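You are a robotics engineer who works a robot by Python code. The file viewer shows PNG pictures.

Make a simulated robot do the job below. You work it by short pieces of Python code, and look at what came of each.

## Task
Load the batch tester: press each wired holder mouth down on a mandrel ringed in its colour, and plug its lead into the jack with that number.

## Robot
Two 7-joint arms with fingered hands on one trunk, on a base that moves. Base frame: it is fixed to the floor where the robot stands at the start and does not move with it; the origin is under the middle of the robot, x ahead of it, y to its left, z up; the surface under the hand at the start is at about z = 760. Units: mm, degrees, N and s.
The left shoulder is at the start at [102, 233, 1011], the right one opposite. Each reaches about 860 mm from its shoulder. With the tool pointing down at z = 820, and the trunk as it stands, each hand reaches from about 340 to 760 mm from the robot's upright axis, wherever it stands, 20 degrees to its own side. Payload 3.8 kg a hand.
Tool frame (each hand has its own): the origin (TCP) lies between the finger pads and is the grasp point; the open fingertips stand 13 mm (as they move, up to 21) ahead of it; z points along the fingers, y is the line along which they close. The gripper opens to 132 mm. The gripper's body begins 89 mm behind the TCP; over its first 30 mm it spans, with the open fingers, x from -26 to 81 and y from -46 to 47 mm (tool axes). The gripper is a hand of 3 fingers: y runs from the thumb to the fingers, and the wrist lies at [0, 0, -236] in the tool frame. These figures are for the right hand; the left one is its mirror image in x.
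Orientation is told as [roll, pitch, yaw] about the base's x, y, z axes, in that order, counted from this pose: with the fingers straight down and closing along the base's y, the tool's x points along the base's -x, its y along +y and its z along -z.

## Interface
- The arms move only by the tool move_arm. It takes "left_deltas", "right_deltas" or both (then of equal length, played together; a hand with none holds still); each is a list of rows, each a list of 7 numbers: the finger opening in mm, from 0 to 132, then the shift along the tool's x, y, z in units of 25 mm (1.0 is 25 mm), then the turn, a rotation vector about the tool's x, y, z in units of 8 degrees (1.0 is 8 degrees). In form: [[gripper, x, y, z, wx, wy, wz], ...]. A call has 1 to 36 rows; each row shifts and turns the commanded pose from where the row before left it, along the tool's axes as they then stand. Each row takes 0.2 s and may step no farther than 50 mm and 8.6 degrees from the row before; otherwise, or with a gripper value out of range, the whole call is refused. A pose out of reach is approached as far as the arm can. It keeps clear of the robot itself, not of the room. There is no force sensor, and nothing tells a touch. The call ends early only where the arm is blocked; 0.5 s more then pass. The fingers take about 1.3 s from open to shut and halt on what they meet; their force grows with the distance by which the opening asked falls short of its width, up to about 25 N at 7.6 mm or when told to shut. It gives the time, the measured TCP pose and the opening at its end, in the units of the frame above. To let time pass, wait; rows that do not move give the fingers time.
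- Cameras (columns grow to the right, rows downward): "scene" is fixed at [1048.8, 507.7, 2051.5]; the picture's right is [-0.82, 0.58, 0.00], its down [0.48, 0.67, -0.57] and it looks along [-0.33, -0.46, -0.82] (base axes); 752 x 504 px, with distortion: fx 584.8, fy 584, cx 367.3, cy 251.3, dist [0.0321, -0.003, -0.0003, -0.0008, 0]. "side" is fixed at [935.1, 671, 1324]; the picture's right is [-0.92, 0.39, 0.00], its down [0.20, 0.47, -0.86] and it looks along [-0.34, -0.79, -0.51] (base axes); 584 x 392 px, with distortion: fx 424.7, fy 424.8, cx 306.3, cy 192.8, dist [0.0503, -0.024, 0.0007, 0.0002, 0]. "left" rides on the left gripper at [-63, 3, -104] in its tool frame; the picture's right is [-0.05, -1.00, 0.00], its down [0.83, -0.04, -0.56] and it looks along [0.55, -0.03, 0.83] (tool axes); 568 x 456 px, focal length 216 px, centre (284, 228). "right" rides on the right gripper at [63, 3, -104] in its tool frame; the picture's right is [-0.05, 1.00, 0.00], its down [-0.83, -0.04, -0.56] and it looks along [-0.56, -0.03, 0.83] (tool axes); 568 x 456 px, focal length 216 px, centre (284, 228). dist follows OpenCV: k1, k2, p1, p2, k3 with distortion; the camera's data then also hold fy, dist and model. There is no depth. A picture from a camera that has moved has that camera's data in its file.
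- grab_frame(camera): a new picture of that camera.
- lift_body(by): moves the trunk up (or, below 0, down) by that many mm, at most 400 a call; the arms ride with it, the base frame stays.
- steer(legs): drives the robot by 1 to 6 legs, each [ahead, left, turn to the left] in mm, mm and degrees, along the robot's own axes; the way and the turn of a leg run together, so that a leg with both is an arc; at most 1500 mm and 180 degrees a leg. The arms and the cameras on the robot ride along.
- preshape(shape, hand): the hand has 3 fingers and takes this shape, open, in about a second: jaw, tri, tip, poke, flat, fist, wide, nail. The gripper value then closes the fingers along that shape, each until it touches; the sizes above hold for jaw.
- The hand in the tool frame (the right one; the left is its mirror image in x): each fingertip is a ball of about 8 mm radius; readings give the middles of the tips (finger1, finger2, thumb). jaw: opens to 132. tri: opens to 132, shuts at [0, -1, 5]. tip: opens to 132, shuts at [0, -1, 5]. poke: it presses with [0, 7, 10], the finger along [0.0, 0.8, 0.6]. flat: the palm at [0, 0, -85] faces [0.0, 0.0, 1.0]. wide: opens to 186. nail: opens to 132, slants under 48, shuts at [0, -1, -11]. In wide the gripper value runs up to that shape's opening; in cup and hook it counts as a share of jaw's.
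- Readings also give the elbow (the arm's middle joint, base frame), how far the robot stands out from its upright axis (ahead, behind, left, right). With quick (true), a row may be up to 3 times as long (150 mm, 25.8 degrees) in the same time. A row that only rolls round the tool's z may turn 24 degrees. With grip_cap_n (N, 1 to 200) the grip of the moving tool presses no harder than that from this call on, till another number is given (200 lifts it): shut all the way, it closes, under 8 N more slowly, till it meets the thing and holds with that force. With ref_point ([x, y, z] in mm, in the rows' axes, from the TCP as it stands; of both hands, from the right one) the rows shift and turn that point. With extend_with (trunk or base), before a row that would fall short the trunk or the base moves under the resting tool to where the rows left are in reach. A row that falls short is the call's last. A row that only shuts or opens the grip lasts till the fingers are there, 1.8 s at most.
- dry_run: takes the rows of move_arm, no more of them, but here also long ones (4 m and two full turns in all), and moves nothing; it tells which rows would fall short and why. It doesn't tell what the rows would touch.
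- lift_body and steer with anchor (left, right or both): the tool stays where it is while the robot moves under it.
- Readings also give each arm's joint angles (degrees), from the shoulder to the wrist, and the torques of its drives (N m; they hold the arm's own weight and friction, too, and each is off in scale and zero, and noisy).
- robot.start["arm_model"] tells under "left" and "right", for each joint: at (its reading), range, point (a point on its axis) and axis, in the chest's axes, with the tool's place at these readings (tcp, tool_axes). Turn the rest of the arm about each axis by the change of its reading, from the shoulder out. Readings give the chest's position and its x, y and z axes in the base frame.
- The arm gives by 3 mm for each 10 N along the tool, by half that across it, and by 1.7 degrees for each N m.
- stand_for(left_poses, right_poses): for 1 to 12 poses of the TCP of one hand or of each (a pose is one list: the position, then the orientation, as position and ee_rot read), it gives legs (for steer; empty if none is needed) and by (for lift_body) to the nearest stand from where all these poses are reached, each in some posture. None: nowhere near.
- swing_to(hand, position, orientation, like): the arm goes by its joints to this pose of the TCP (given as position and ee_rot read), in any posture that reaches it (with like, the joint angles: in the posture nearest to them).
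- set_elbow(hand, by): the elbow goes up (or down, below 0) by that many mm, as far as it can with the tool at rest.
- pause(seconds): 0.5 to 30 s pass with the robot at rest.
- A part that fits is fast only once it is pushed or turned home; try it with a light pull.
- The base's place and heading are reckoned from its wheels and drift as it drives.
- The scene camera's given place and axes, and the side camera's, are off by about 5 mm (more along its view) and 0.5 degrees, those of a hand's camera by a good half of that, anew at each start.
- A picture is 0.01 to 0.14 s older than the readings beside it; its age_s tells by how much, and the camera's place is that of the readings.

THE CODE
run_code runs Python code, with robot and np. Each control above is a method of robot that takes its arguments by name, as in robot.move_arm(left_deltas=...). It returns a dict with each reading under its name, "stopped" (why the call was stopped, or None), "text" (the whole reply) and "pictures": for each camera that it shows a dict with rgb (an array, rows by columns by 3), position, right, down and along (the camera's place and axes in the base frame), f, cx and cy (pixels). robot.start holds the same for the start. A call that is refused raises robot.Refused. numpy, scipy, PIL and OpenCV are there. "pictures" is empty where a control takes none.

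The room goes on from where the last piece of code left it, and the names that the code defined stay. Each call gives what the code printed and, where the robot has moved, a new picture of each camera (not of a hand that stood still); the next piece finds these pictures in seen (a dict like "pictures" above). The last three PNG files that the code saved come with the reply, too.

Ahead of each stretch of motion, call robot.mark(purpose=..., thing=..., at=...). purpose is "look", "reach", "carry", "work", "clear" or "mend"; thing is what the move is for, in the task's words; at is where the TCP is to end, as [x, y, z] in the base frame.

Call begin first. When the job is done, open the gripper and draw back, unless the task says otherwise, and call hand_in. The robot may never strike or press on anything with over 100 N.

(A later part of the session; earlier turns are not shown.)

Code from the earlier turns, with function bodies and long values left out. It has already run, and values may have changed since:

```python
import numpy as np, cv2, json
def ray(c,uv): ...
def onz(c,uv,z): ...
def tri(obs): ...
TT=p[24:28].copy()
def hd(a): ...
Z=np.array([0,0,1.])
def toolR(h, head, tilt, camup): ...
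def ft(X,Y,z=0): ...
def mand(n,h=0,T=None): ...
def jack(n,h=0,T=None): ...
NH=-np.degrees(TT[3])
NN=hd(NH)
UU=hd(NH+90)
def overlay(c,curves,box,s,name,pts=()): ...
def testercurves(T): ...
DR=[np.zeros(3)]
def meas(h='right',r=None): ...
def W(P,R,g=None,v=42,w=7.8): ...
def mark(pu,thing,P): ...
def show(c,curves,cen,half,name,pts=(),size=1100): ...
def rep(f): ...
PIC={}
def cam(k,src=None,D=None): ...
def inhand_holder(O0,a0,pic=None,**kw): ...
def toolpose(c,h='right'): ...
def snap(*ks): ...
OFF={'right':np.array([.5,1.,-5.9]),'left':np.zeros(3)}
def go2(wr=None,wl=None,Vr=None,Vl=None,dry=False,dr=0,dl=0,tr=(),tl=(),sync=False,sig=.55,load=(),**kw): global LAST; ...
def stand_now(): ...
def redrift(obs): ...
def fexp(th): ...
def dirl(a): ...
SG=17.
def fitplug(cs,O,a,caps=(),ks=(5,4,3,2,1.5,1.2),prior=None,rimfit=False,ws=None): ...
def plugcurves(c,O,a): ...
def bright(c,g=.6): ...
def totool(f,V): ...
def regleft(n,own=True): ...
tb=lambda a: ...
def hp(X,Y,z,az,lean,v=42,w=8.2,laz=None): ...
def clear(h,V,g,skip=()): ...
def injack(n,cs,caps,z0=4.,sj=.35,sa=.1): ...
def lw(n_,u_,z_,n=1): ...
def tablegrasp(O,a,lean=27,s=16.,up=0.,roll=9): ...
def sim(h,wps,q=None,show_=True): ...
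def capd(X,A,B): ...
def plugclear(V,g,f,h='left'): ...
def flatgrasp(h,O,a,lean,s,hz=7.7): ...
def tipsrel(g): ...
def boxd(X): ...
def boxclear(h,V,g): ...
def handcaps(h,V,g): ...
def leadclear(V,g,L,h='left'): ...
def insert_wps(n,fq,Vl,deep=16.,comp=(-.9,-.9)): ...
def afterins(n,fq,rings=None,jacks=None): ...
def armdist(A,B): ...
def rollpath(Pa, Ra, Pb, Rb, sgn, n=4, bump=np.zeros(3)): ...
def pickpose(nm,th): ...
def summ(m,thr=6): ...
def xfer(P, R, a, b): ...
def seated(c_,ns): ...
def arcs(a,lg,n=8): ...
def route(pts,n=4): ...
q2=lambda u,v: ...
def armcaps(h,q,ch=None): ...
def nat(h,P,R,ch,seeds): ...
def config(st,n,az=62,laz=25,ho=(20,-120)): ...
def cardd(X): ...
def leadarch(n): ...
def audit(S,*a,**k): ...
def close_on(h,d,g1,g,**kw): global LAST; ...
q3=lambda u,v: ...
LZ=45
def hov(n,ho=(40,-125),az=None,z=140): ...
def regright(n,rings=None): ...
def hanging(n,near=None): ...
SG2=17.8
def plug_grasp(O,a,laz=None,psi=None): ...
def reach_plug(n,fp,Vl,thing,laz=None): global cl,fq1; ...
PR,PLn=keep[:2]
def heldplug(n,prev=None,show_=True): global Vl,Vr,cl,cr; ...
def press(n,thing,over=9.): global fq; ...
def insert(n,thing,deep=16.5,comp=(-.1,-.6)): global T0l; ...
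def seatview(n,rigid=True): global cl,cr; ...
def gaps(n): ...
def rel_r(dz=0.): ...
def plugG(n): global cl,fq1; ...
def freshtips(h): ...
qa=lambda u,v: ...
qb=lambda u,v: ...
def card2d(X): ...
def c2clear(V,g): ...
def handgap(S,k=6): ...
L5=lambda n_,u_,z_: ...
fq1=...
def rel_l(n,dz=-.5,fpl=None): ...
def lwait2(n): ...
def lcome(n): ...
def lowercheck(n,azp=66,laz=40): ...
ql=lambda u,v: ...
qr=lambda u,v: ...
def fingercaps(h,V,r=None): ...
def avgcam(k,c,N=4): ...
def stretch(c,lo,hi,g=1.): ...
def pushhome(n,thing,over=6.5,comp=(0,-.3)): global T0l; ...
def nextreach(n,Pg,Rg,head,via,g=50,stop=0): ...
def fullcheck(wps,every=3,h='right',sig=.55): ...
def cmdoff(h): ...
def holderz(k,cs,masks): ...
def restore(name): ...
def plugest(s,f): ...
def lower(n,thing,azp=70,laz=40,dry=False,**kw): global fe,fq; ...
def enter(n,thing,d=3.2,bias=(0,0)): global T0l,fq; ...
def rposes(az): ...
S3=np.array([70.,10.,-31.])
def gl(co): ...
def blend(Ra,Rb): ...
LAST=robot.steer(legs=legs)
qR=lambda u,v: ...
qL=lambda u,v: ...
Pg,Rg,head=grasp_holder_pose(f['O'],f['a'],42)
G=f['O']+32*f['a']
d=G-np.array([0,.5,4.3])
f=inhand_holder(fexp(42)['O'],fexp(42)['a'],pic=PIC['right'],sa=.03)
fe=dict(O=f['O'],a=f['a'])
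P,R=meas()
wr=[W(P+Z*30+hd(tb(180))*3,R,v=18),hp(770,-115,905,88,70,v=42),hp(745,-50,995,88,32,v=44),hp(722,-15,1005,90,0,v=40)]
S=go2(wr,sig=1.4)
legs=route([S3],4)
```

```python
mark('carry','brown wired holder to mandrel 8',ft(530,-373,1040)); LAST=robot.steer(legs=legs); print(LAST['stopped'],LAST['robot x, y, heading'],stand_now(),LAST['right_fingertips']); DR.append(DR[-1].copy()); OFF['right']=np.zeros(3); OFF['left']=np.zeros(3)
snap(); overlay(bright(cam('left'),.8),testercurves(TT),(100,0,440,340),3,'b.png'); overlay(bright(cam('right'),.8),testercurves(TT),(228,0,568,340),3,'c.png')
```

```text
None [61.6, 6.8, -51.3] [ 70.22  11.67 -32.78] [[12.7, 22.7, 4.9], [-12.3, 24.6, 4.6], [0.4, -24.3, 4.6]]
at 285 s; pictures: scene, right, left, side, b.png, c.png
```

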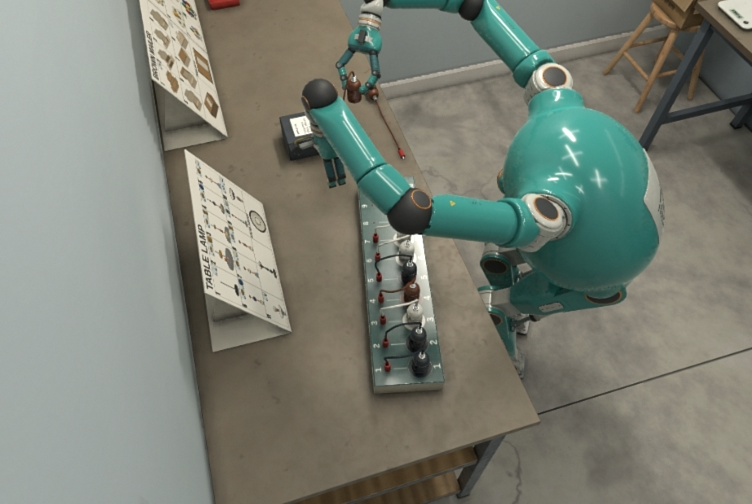

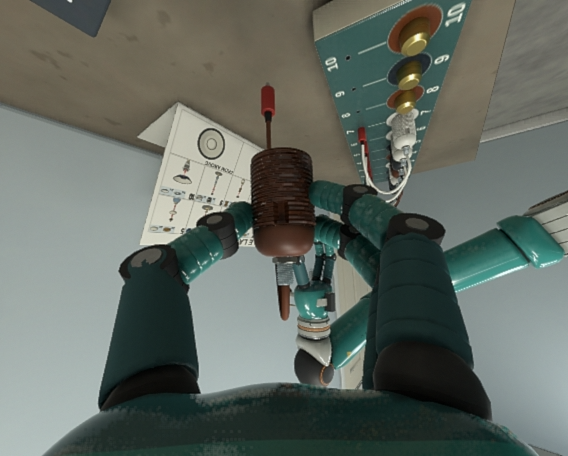

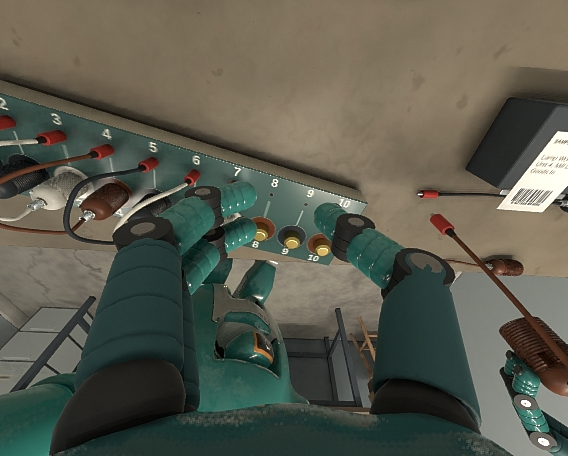

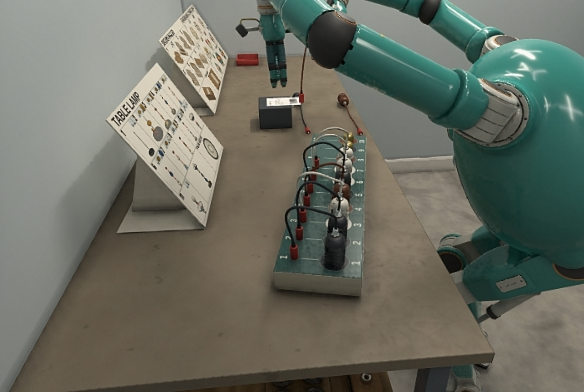

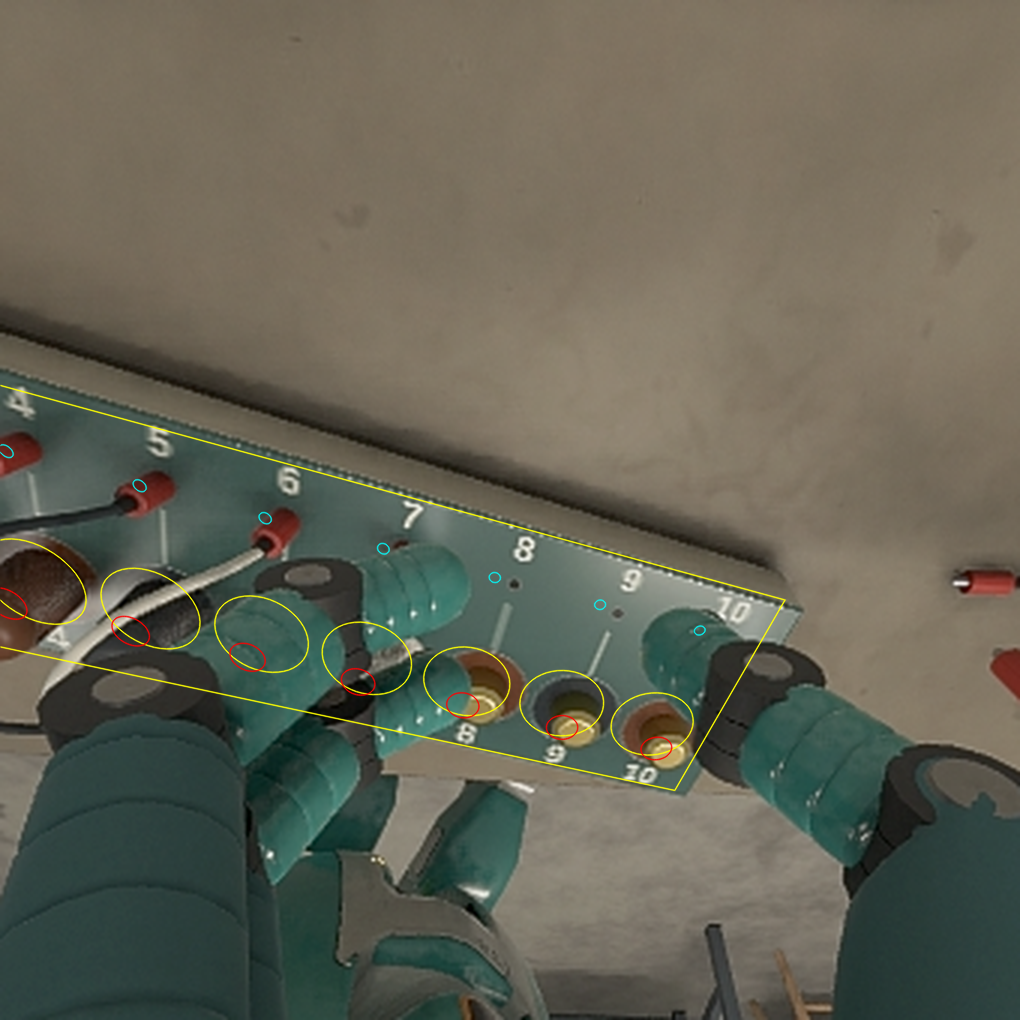

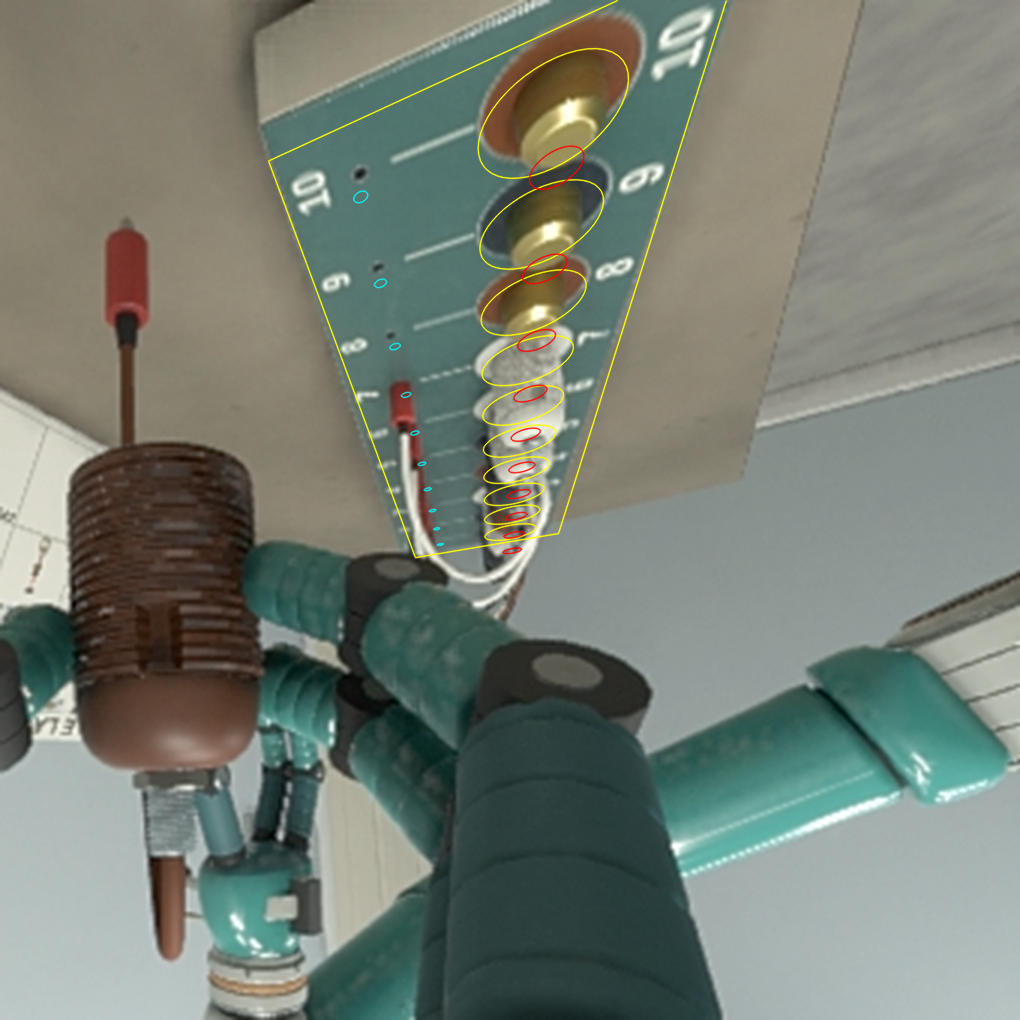

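```python
qR=lambda u,v:(np.array([u,v])+.5)/3-.5+[228,0]; qL=lambda u,v:(np.array([u,v])+.5)/3-.5+[100,0]
redrift([('right',jack(10),qR(360,173)),('right',jack(9),qR(378,267)),('right',jack(8),qR(391,335)),('left',jack(8),qL(514,583)),('left',jack(9),qL(618,613)),('left',mand(9),qL(574,710)),('left',jack(4),qL(28,448)),('left',jack(5),qL(162,485))]); print(stand_now())
cl=regleft(8); cr=regright(8)
f=inhand_holder(fe['O'],fe['a'],pic=PIC['right']); fe=dict(O=f['O'],a=f['a'])
AZH=64
wr=[hov(8,ho=(42,-122))]; wr[0]['v']=24
wl=[W(mand(8,150)+NN*150+UU*0,toolR('left',NH+180+LZ-6,11,False),32,v=24,w=7),lwait2(8)]
S=go2(wr,wl,dry=True,sig=1.7); qs=audit(S,f=fe,every=2)
```

```text
drift [  9.69 -18.03   2.06] res 0.64
[ 70.41  12.88 -31.64]
reg: shift [ 0.39 -0.1   0.  ] rot [-0.07 -0.08  0.14] n 69 [8, 9, 8, 8, 8] med 0.075 jack res [-0.06 -0.04 -0.09 -0.18 -0.06 -0.04 -0.06 -0.04 -0.06 -0.04]
reg: shift [0.37 0.13 0.19] rot [ 0.03 -0.2  -0.  ] n 84 [8, 9, 10] med 0.11 jack res [-0.06 -0.17  0.01 -0.07 -0.01 -0.08]
O [23.82  0.6  26.39] a [-0.75 -0.01 -0.66] sh [] n 255 med 0.29 inl 0.82 sd [0.18 0.06 0.22 0.35 0.43]
theta 41.2 G [-0.26  0.35  5.31]
13 rows ['every row is in reach']
0 arms 230  | r [ 529 -371 1002] q[129  72 -72  81 -43  70  44] card 394 lead 320 e 0 | l [ 657 -114 1022] q[144  64 -85  72 -65 107 -13] card 260 lead 106 e 0
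2 arms 216  | r [ 526 -356  998] q[128  73 -72  85 -43  67  46] card 391 lead 305 e 0 | l [ 653 -115 1011] q[144  65 -86  74 -63 105  -8] card 256 lead 96 e 0
4 arms 188  | r [ 520 -324  987] q[128  74 -73  93 -46  62  52] card 387 lead 272 e 0 | l [ 642 -116  987] q[142  67 -87  79 -61 101   1] card 249 lead 76 e 0
6 arms 154  | r [ 512 -283  973] q[129  74 -74 102 -50  55  59] card 385 lead 231 e 0 | l [ 628 -117  954] q[139  70 -88  85 -59  94  12] card 242 lead 50 e 0
8 arms 127  | r [ 505 -244  960] q[131  73 -76 109 -55  49  68] card 385 lead 193 e 0 | l [ 615 -118  922] q[136  72 -89  91 -58  89  18] card 236 lead 32 e 0
10 arms 112  | r [ 500 -221  952] q[132  72 -77 112 -58  46  73] card 385 lead 170 e 0 | l [ 606 -118  902] q[134  73 -89  94 -58  85  21] card 233 lead 23 e 0
12 arms 107  | r [ 499 -213  950] q[132  71 -77 114 -60  45  76] card 385 lead 162 e 0 | l [ 603 -118  895] q[133  73 -89  95 -59  84  22] card 232 lead 18 e 0
{'right card': 385, 'right leads': 163, 'right -err': 0, 'left card': 232, 'left leads': 18, 'left -err': 0, 'arms': 107}
at 285 s; pictures: scene, side, a.png
```

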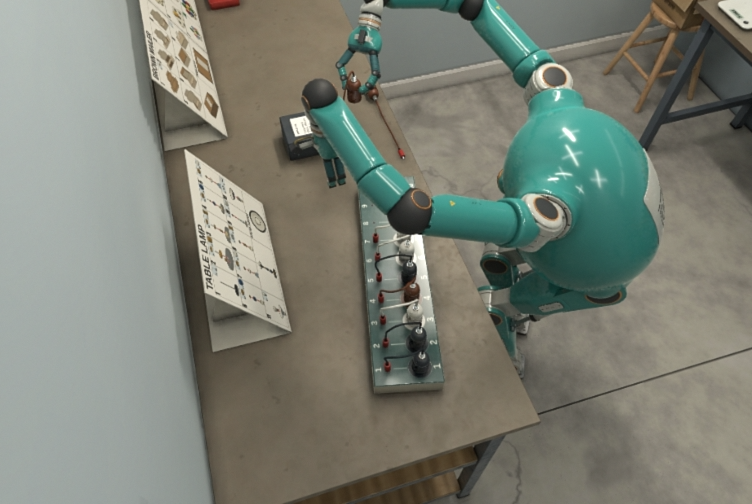

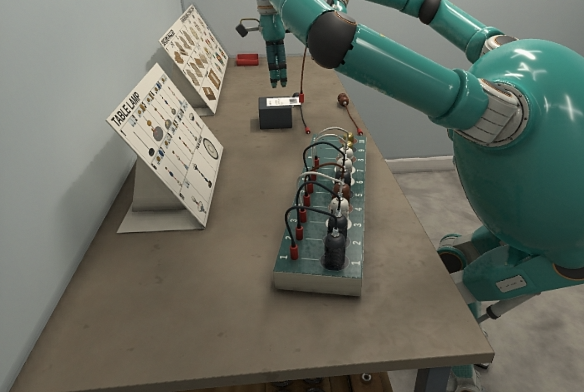

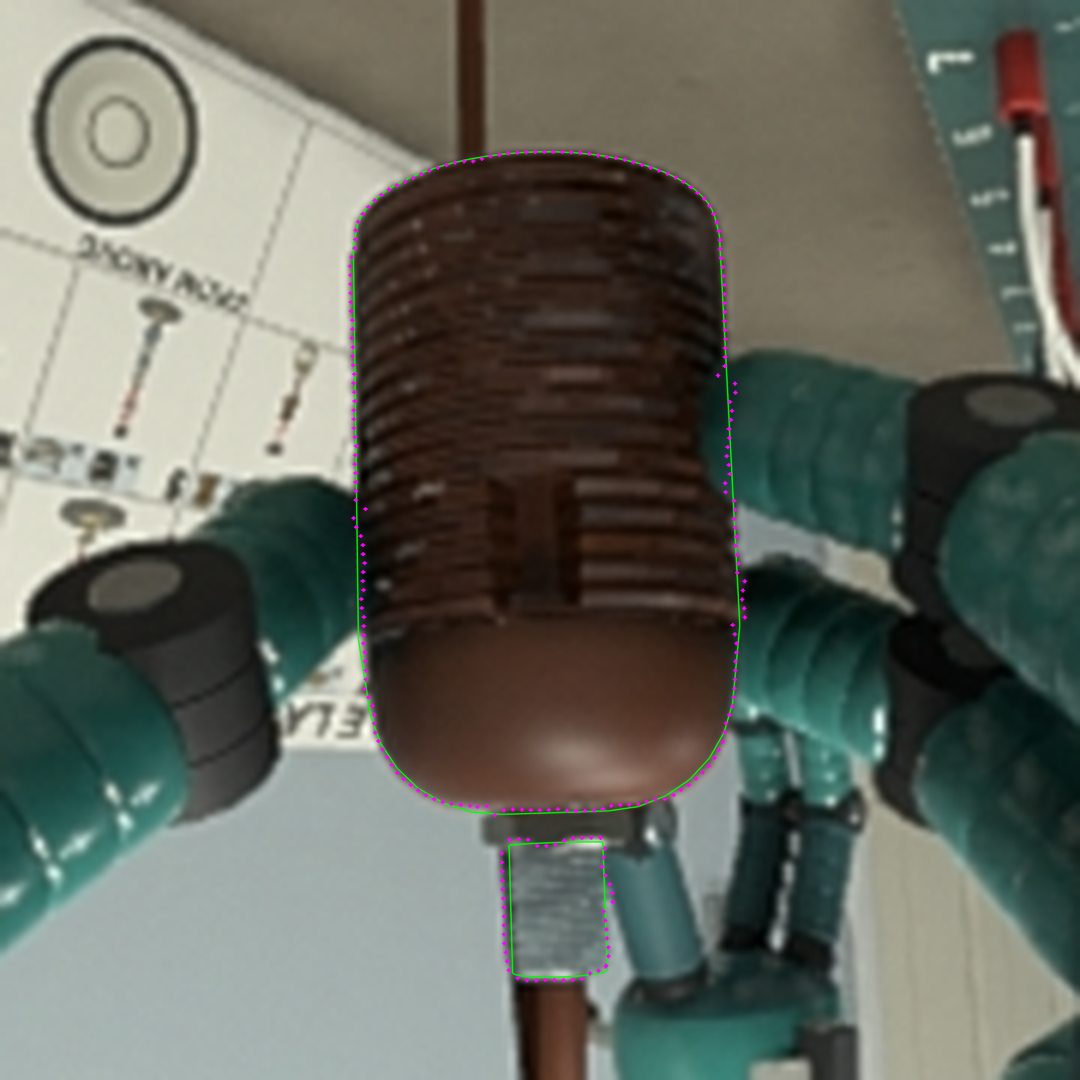

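```python
AZH=68; wr=[hov(8,ho=(42,-122))]; wr[0]['v']=24
S=go2(wr,wl,dry=True,sig=1.8)
if S['ok']:
    mark('carry','brown wired holder to mandrel 8',wr[-1]['P']); S=go2(wr,wl,sig=1.8); print(LAST['right_fingertips'])
    try: fp,Vl,Vr=hanging(8,near=mand(8,42)+NN*88-UU*50)
    except Exception as ex: print('no fit',ex)
    f=inhand_holder(fe['O'],fe['a'],pic=PIC['right'],name='d.png')
    fp,Vl,Vr=hanging(8,near=mand(8,42)+NN*88-UU*50)
```

```text
13 rows ['every row is in reach']
t 288.1 P [ 407.8 -354.2  985.2] grip 30.7 q [131  70 -77 111 -56  46  68] stopped None
   elbow(tf) [ 144. -526. 1115.]
   right rows 13 off [-0.2  2.1  0.1] [-0.   -0.13 -0.18]
t 288.1 P [ 540.5 -294.8  894.9] grip 32.1 q [131  73 -87  95 -59  85  22] stopped None
   elbow(tf) [ 582.  204. 1112.]
   left rows 13 off [ 1.6 -0.5  0.1] [ 0.47  0.12 -0.  ]
[[11.9, 23.4, 6.2], [-12.3, 24.6, 4.6], [0.4, -24.3, 4.6]]
reg: shift [ 0.19  1.26 -1.  ] rot [-0.03 -0.11  0.2 ] n 56 [8, 9, 8, 8, 8] med 0.055 jack res [-0.02 -0.02 -0.21 -0.21 -0.02 -0.02 -0.02 -0.02 -0.02 -0.02]
reg: shift [-0.77  0.45  0.29] rot [ 0.09 -0.21 -0.  ] n 56 [8, 9] med 0.075 jack res [ 0.11 -0.2  -0.02 -0.14]
blob [  83.12 -114.45   67.32] [3.8 4.4 9.  9. ]
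O [ 445.62 -372.66  863.03] a [0.28 0.15 0.95] sh [7.1 4. ] n 107 med 0.62 inl 0.46 sd [0.48 0.33 0.27 1.   0.9 ]
front [  81.48 -120.9    53.2 ] radial 42.0 az 0.0 drop -88.0 axis [ 9.59 15.87]
O [23.55  0.15 27.03] a [-0.75  0.   -0.66] sh [] n 254 med 0.34 inl 0.74 sd [0.22 0.06 0.29 0.38 0.53]
theta 41.3 G [-0.48  0.22  5.9 ]
reg: shift [ 0.18  1.21 -1.1 ] rot [-0.02 -0.09  0.2 ] n 53 [8, 9, 10, 8, 8, 8] med 0.055 jack res [-0.02 -0.03 -0.12 -0.21 -0.1  -0.01 -0.02 -0.03 -0.02 -0.03 -0.02 -0.03]
reg: shift [-0.69  0.5   0.29] rot [ 0.09 -0.21  0.  ] n 56 [8, 9] med 0.085 jack res [ 0.1 -0.2 -0.  -0.1]
blob [ 87.59 -61.12  37.11] [0.1 0.1 6.5 9. ]
O [ 482.27 -323.9   836.4 ] a [-0.06 -0.01  1.  ] sh [7.1 4. ] n 173 med 0.22 inl 0.95 sd [0.22 0.13 0.14 0.62 0.48]
front [ 88.24 -60.27  26.57] radial 78.0 az 51.0 drop -114.0 axis [-2.51 -2.09]
at 291 s; pictures: scene, right, left, side, a.png, b.png, c.png
```

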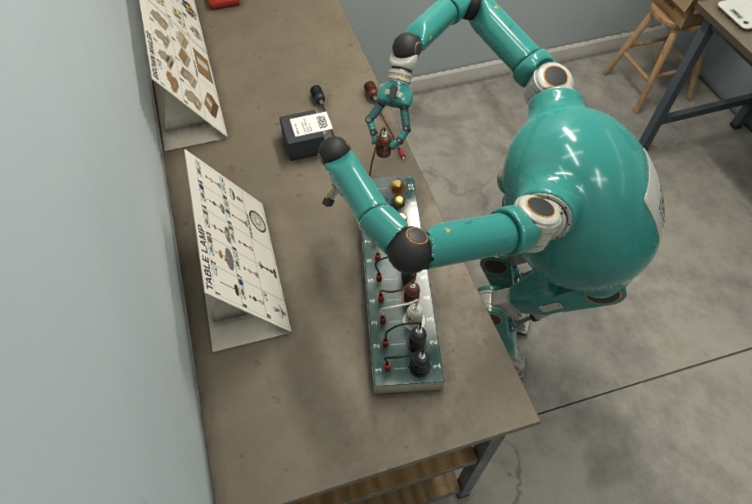

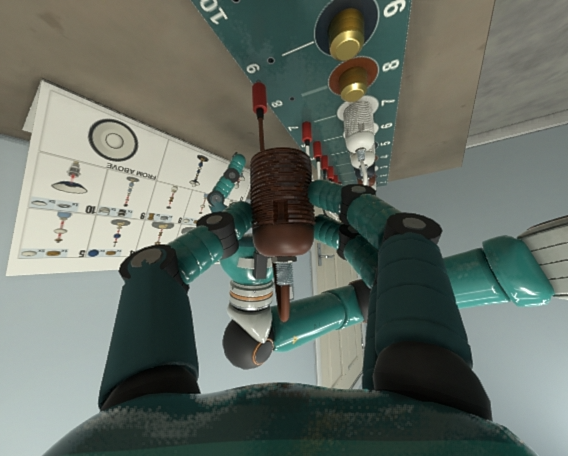

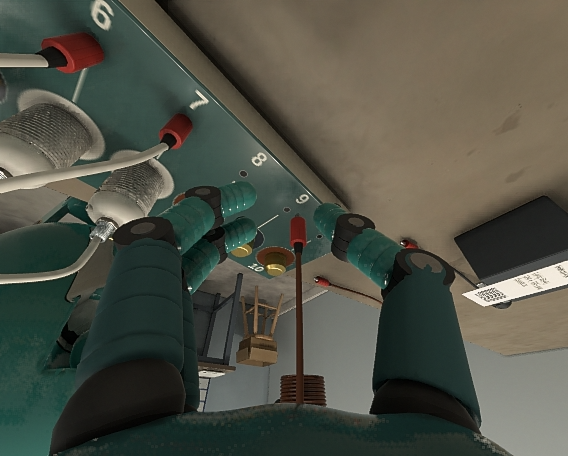

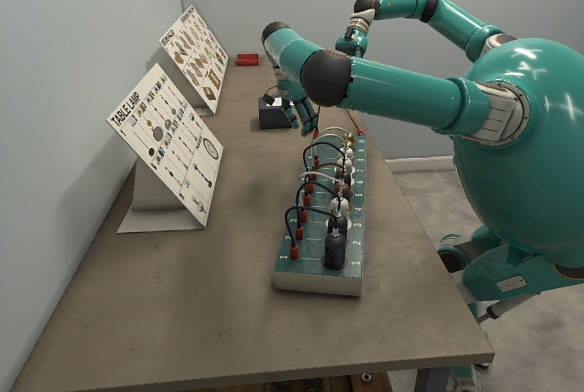

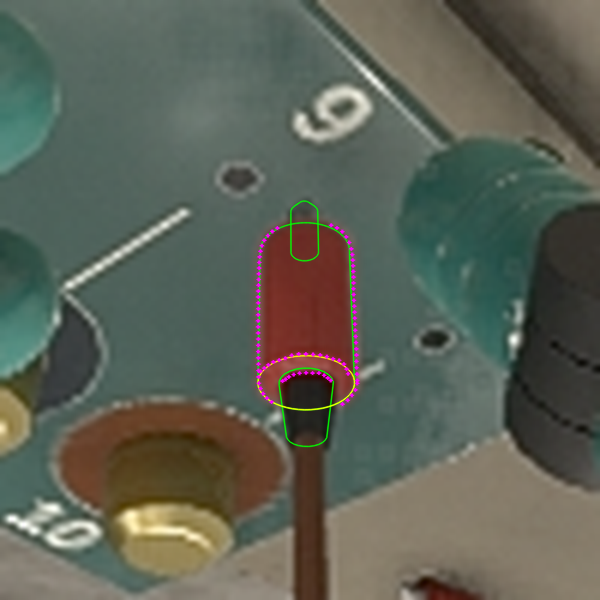

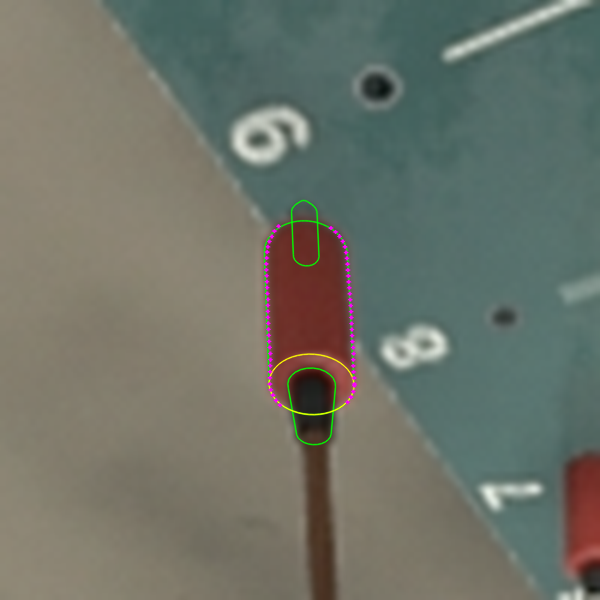

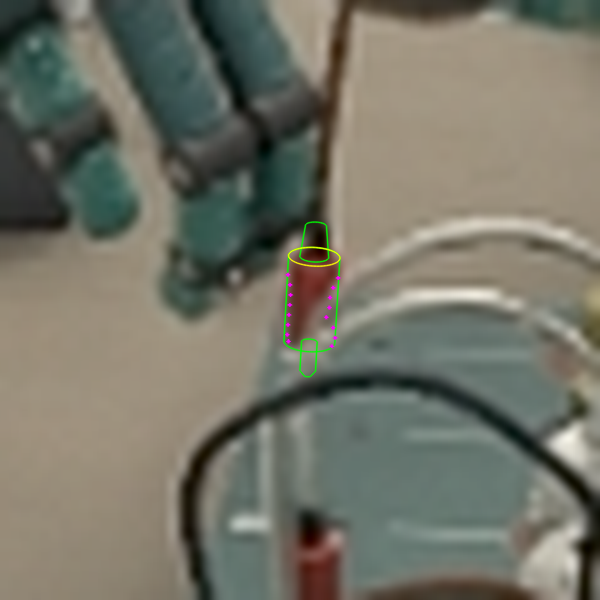

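```python
fe=dict(O=f['O'],a=f['a']); print(cmdoff('left'))
fp=dict(fp,O=fp['O']+hd(NH+55)*2)
reach_plug(8,fp,Vl,'plug of the brown holder\'s lead'); G0=fq1['O']+SG2*fq1['a']; G=plugG(8)
```

```text
[-0.79  0.36 -0.02]
6 rows ['every row is in reach']
0 arms 106  | l [ 601 -122  891] q[130  73 -86  94 -59  84  22] card 229 lead 19 e 0
4 arms 80  | l [ 564 -161  860] q[124  70 -85  95 -54  75  22] card 229 lead 48 e 0
5 arms 78  | l [ 562 -163  859] q[124  70 -85  96 -54  75  22] card 230 lead 49 e 0
{'left card': 223, 'left leads': 20, 'left -err': 0, 'arms': 78}
([(np.float64(52.6), 'M9', 0), (np.float64(61.0), 'M9', 1)], 'panel', np.float64(30.1))
t 292.5 P [ 485.5 -327.1  858.8] grip 30.5 q [124  70 -83  96 -55  75  23] stopped None
   elbow(tf) [ 593.  186. 1078.]
   left rows 6 off [-0.5 -2.1  0.3] [-0.58 -0.12  0.08]
reg: shift [ 0.66  0.85 -1.99] rot [-0.04 -0.32  0.08] n 53 [8, 9, 8, 8, 8] med 0.09 jack res [-0.02 -0.08 -0.11  0.04 -0.02 -0.08 -0.02 -0.08 -0.02 -0.08]
reg: shift [-0.66  0.47  0.19] rot [ 0.1  -0.22 -0.01] n 56 [8, 9] med 0.08 jack res [ 0.45 -0.29  0.02 -0.15]
O [ 481.82 -320.71  836.41] a [-0.07 -0.03  1.  ] sh [7.1 4. ] n 212 med 0.36 inl 0.96 sd [0.16 0.08 0.12 0.39 0.38]
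G [0.81 5.13 5.6 ] [ 0.5  -0.03 -0.86]
   tip s 11.7 out -11.8 lat 18.2 dist 21.7
   tip s 23.9 out 9.5 lat 18.1 dist 20.4
   tip s 20.0 out -1.5 lat -30.1 dist 30.1
reg: shift [ 0.65  0.83 -1.99] rot [-0.04 -0.32  0.09] n 53 [8, 9, 8, 8, 8] med 0.08 jack res [-0.02 -0.08 -0.13  0.05 -0.02 -0.08 -0.02 -0.08 -0.02 -0.08]
reg: shift [-0.66  0.46  0.2 ] rot [ 0.1  -0.22 -0.01] n 56 [8, 9] med 0.09 jack res [ 0.43 -0.28  0.01 -0.16]
O [ 481.83 -320.7   836.4 ] a [-0.07 -0.04  1.  ] sh [7.1 4. ] n 212 med 0.36 inl 0.97 sd [0.16 0.08 0.11 0.38 0.37]
G [0.81 5.13 5.61] [ 0.5  -0.03 -0.86]
at 293 s; pictures: scene, left, side, a.png, b.png
```

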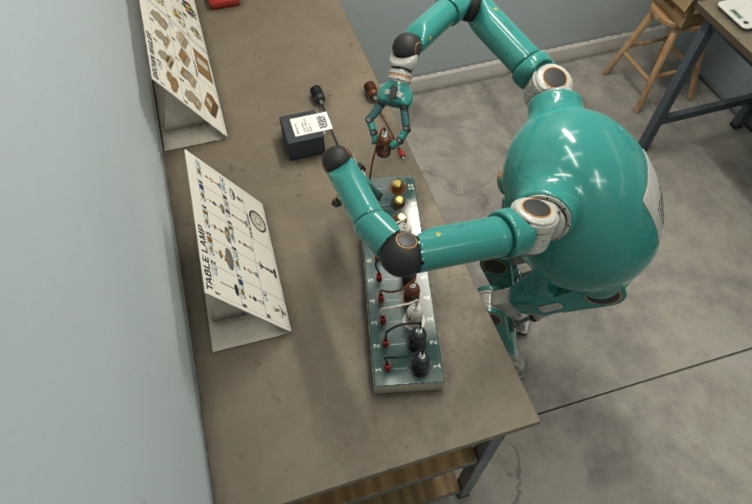

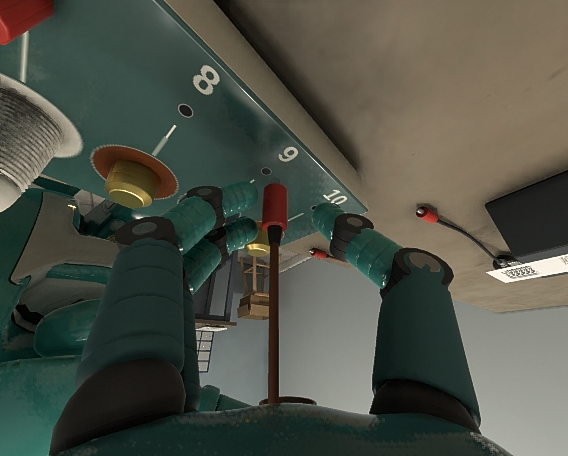

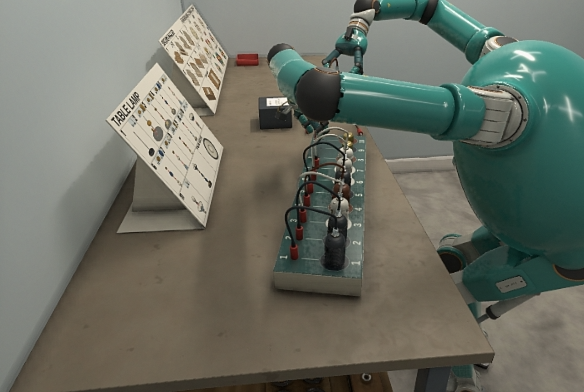

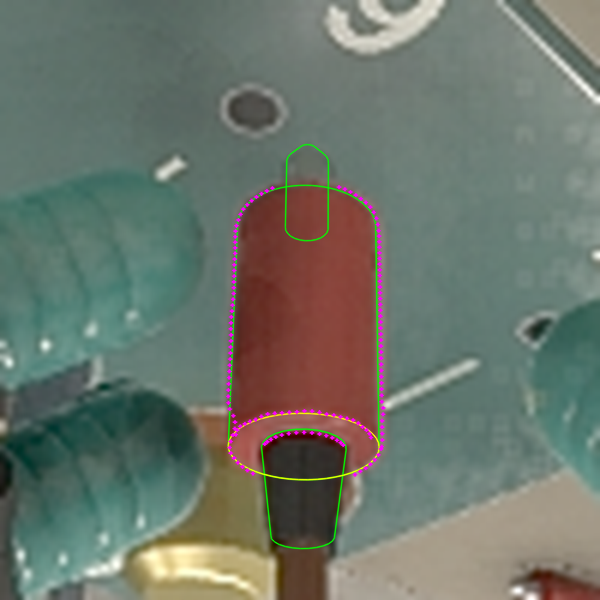

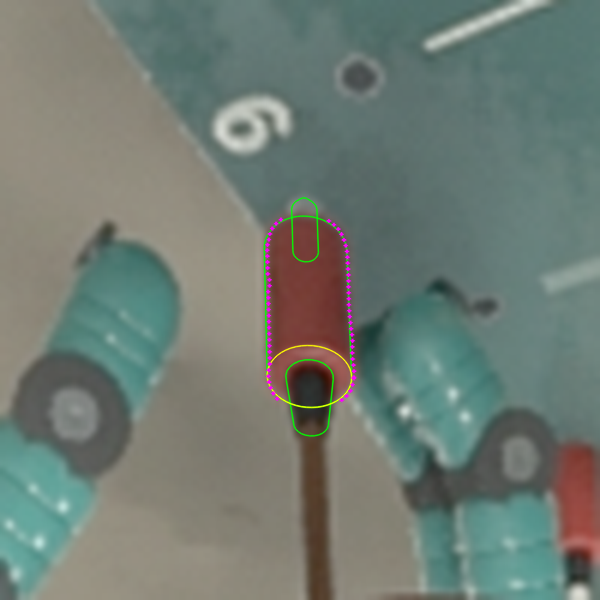

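```python
close_on('left',G-np.array([-.1,1.0,4.7]),22,0,grip_cap_n=200)
snap(); LAST['left_fingertips']=freshtips('left').tolist(); print(LAST['left_fingertips']); fq=heldplug(8)
lower(8,'x',azp=66,laz=42,dry=True)
```

```text
t 294.2 P [ 483.5 -322.8  858. ] grip 7.0 q [124  70 -83  97 -55  75  24] stopped None
   elbow(tf) [ 592.  192. 1080.]
   [[-12.0, 7.7, 5.3], [11.8, 10.5, 5.3], [0.2, -10.0, 3.2]]
[[-11.6, 1.6, 1.0], [11.9, 14.6, 4.4], [0.8, -6.1, 2.7]]
reg: shift [-0.18  1.74 -1.94] rot [-0.14 -0.21  0.3 ] n 56 [8, 9, 10, 8, 8, 8] med 0.08 jack res [ 0.   -0.01 -0.15 -0.29 -0.31 -0.05  0.   -0.01  0.   -0.01  0.   -0.01]
reg: shift [-0.69  0.47  0.22] rot [ 0.1  -0.22 -0.  ] n 56 [8, 9] med 0.095 jack res [ 0.22 -0.31  0.   -0.11]
O [ 468.83 -324.15  841.86] a [0.4  0.24 0.88] sh [7.1 4. ] n 53 med 0.41 inl 0.74 sd [1.11 0.78 0.84 1.46 3.49]
   tip s 20.7 out 16.4 lat -2.1 dist 16.6
   tip s 18.3 out -7.0 lat 11.3 dist 13.3
   tip s 17.9 out 4.1 lat -9.5 dist 10.3
tip-jack [  0.55 -71.41  23.2 ] axis [13.07 23.41] tool G [4.92 3.23 4.57] a [-0.02  0.11 -0.99] | mouth [  40.13 -120.81  140.58] [-0.65 -0.03]
([(np.float64(20.7), 'H7', 4), (np.float64(26.7), 'M9', 9)], 'panel', np.float64(14.7)) ([(np.float64(12.8), 'S7', 5), (np.float64(14.5), 'P7', 5)], 'panel', np.float64(6.1))
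hand gaps 19.0 21.5 17.7
14 rows ['every row is in reach']
0 arms 72  | r [ 498 -207  947] q[131  70 -76 112 -57  46  70] card 384 lead 157 e 0 | l [ 559 -160  858] q[124  70 -83  98 -56  75  24] card 234 lead 45 e 0
4 arms 32  | r [ 492 -152  911] q[133  65 -82 119 -70  37  86] card 372 lead 102 e 0 | l [ 561 -138  857] q[129  69 -86 101 -62  81  30] card 249 lead 36 e 0
8 arms 12  | r [485 -98 874] q[136  57 -89 124 -89  31 108] card 361 lead 49 e 0 | l [ 563 -115  856] q[133  68 -89 105 -68  87  35] card 258 lead 23 e 0
12 arms 6  | r [487 -85 842] q[ 132   53  -89  124 -100   30  116] card 348 lead 36 e 0 | l [ 565 -103  847] q[133  67 -91 107 -71  88  37] card 255 lead 14 e 0
13 arms 6  | r [488 -84 840] q[ 132   53  -89  124 -100   30  116] card 347 lead 35 e 0 | l [ 565 -103  846] q[133  67 -91 107 -71  88  37] card 255 lead 14 e 0
{'right card': 348, 'right leads': 36, 'right -err': 0, 'left card': 235, 'left leads': 14, 'left -err': 0, 'arms': 7}
at 295 s; pictures: scene, left, side, a.png, b.png
```

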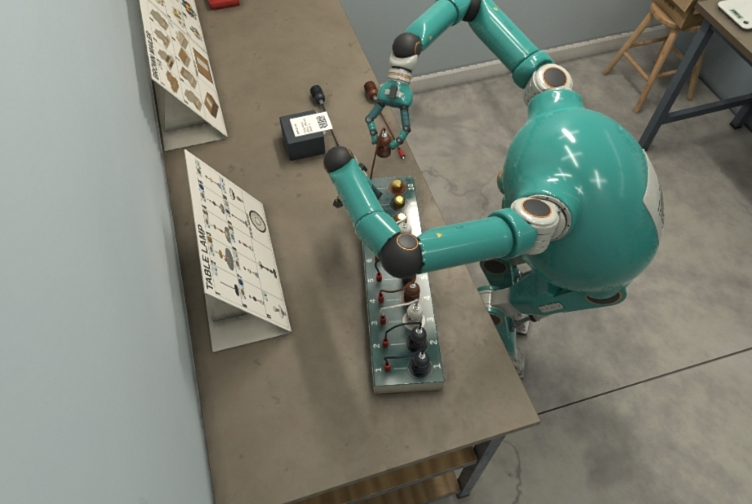

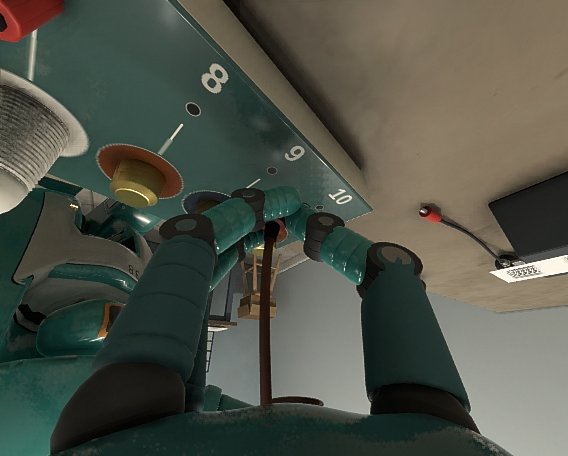

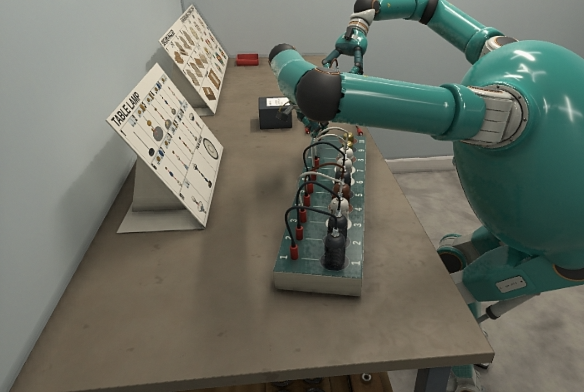

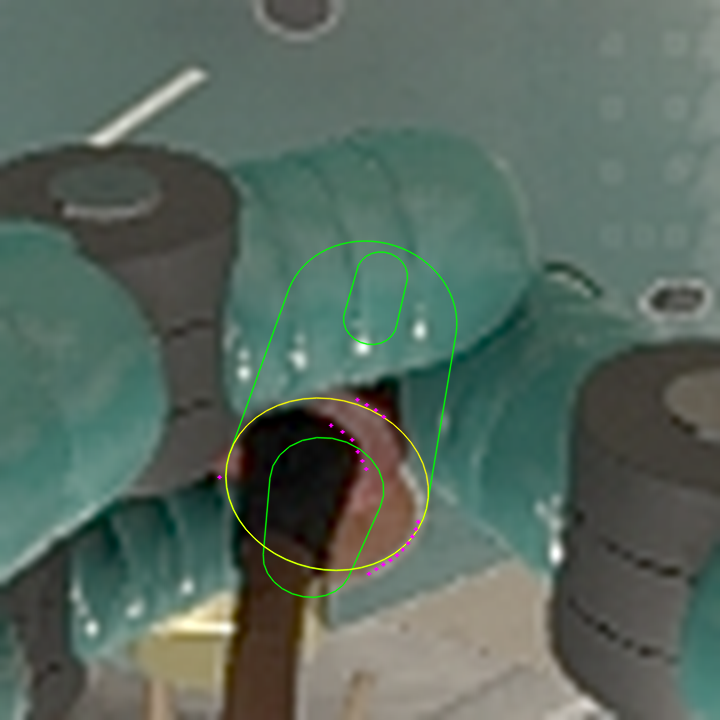

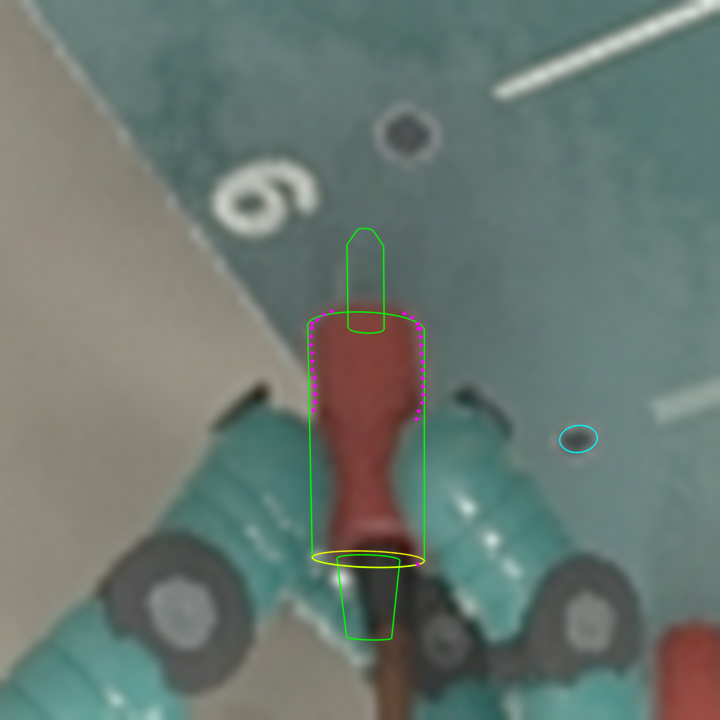

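```python
snap(); cl=regleft(8); Vl=toolpose(cl,'left'); cr=regright(8); Vr=toolpose(cr); print(freshtips('left'))
Gc=Vl[0]+Vl[1]@np.array([2.5,6.3,4.])
bl=show(bright(cl,.6),[],Gc+Z*5,30,'a.png',size=1080); br=show(bright(cr,.6),[],Gc-Z*5,30,'b.png',size=1080); print(bl,br)
```

```text
reg: shift [-0.18  1.73 -1.94] rot [-0.14 -0.21  0.3 ] n 56 [8, 9, 10, 8, 8, 8] med 0.08 jack res [ 0.   -0.01 -0.15 -0.3  -0.29 -0.05  0.   -0.01  0.   -0.01  0.   -0.01]
reg: shift [-0.69  0.46  0.22] rot [ 0.1  -0.22 -0.01] n 56 [8, 9] med 0.09 jack res [ 0.22 -0.31  0.   -0.13]
[[-11.6   1.6   1. ]
 [ 11.9  14.6   4.4]
 [  0.8  -6.1   2.7]]
((241, 197), 18) ((237, 71), 18)
at 295 s; pictures: scene, side, a.png, b.png
```

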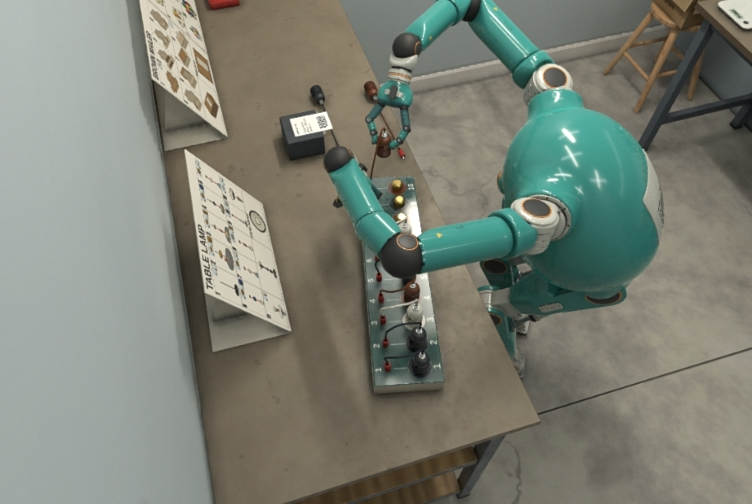

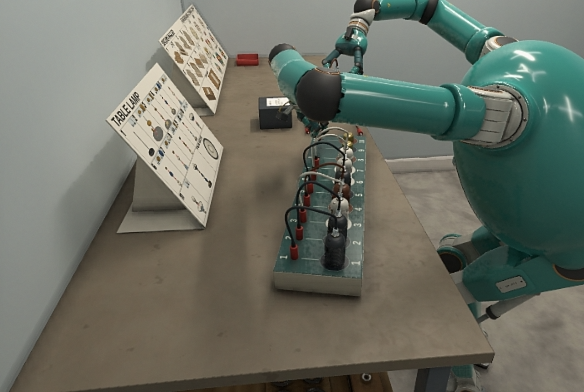

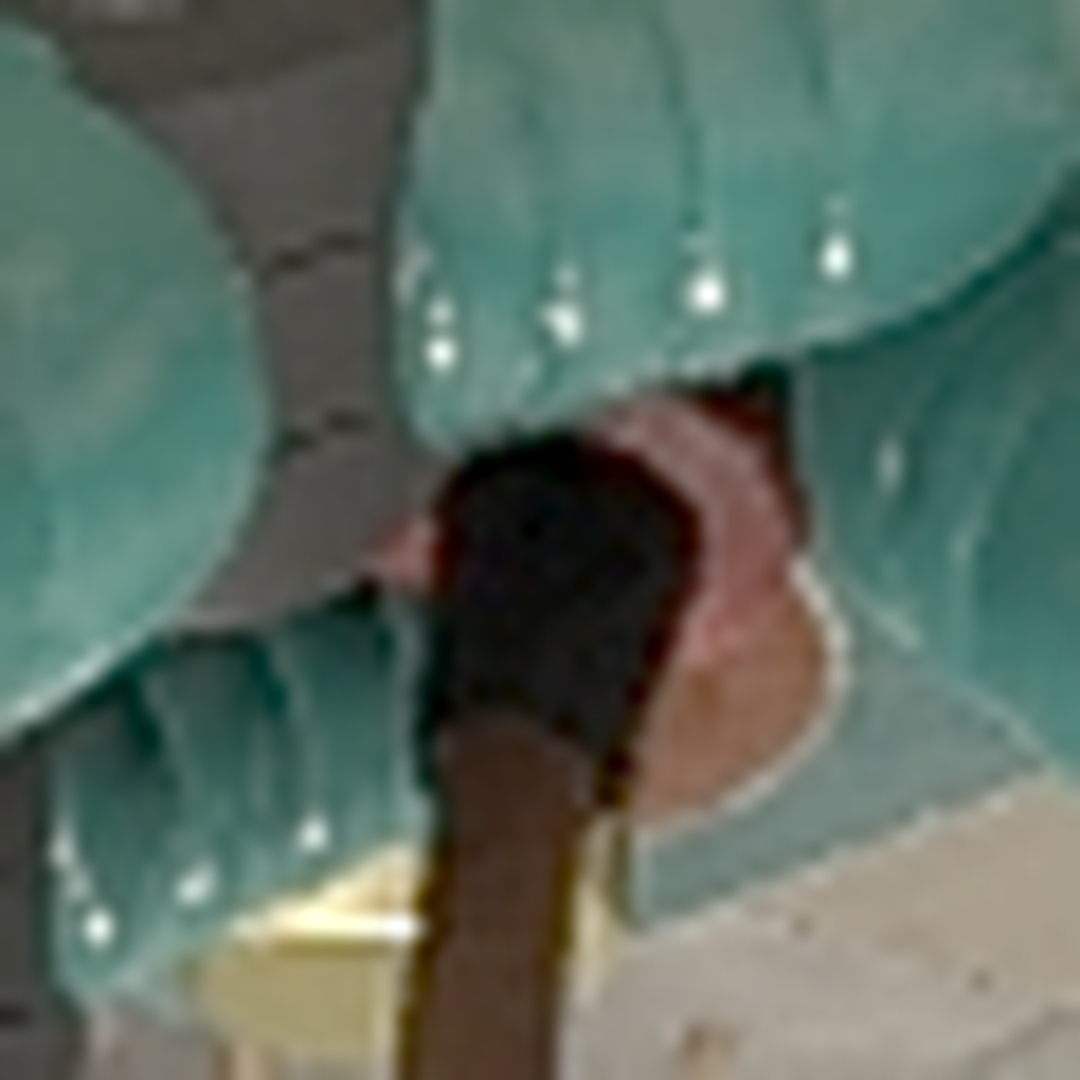

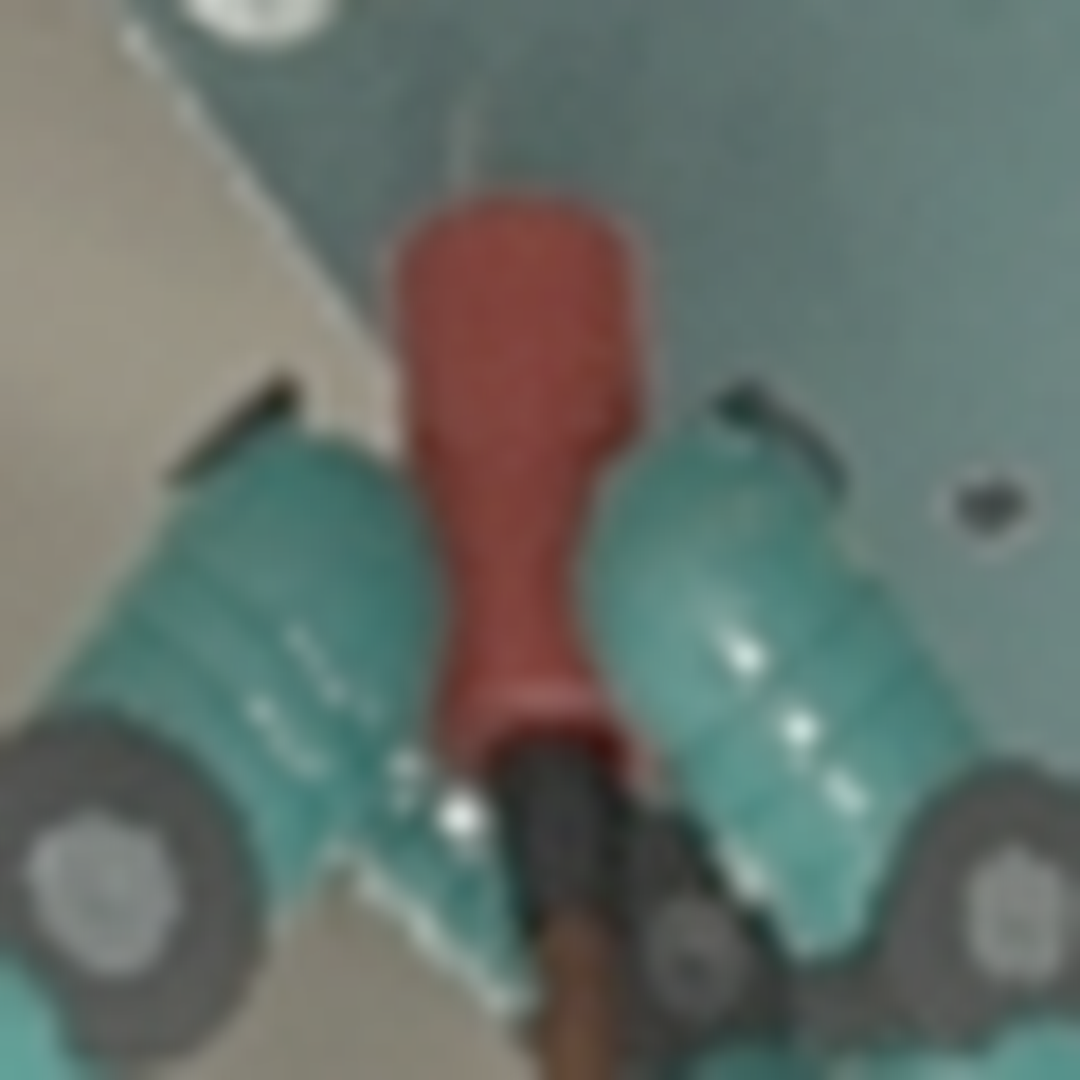

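```python
ql=lambda u,v:(np.array([u,v])+.5)/bl[1]-.5+bl[0]; qr=lambda u,v:(np.array([u,v])+.5)/br[1]-.5+br[0]
Xrim,e=tri([(cl,ql(578,530)),(cr,qr(552,752))]); print(e)
d_=ray(cr,qr(515,262)); b_=(cr['position']-Xrim)@d_; t_=-b_+np.array([-1,1])*np.sqrt(max(b_**2-np.sum((cr['position']-Xrim)**2)+PLn**2,0)); cands=[cr['position']+d_*t for t in t_]
for O0 in cands: print(totool(dict(O=O0,a=(Xrim-O0)/PLn),Vl))
O0=cands[1]; a0=(Xrim-O0)/PLn
ringc=[(mand(10)+NN*12,mand(10)+NN*12,1)]
caps=fingercaps('left',Vl)+fingercaps('right',Vr); Xm=onz(cl,ql(800,760),TT[2]+75)
f=fitplug([cl,cr],O0,a0,[(A,B,r-.8) for A,B,r in caps]+[(Xm,Xm,3.)],ks=(2,1.5,1.2),prior=lambda O,a:list((O+PLn*a-Xrim)/.8)+list((a-a0)/.08)); rep(f); g=totool(f,Vl); tipsrel(g)
print('axis',np.degrees(dirl(f['a'])[:2]),'tool G',g['O']+SG*g['a'],'a',np.round(g['a'],3))
show(bright(cl,.6),plugcurves(cl,f['O'],f['a']),Gc,40,'a.png',size=800,pts=f['E'][0]); show(bright(cr,.6),plugcurves(cr,f['O'],f['a']),Gc-Z*5,30,'b.png',size=780,pts=f['E'][1])
```

```text
[array([-0.4,  0.1]), array([-0.2, -0.1])]
{'O': array([17.17, -1.78, 17.5 ]), 'a': array([-0.56,  0.31, -0.77])}
{'O': array([-0.9 ,  2.84, 22.78]), 'a': array([ 0.16,  0.12, -0.98])}
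O [ 475.15 -320.24  836.86] a [0.14 0.15 0.98] sh [7.1 4. ] n 48 med 0.11 inl 0.94 sd [0.71 0.45 0.47 1.84 1.38]
   tip s 18.6 out -13.9 lat -3.8 dist 14.4
   tip s 22.8 out 9.7 lat 8.9 dist 13.2
   tip s 19.5 out -1.5 lat -11.6 dist 11.7
axis [ 2.62 11.66] tool G [1.25 5.21 6.54] a [ 0.27  0.09 -0.96]
at 295 s; pictures: a.png, b.png
```

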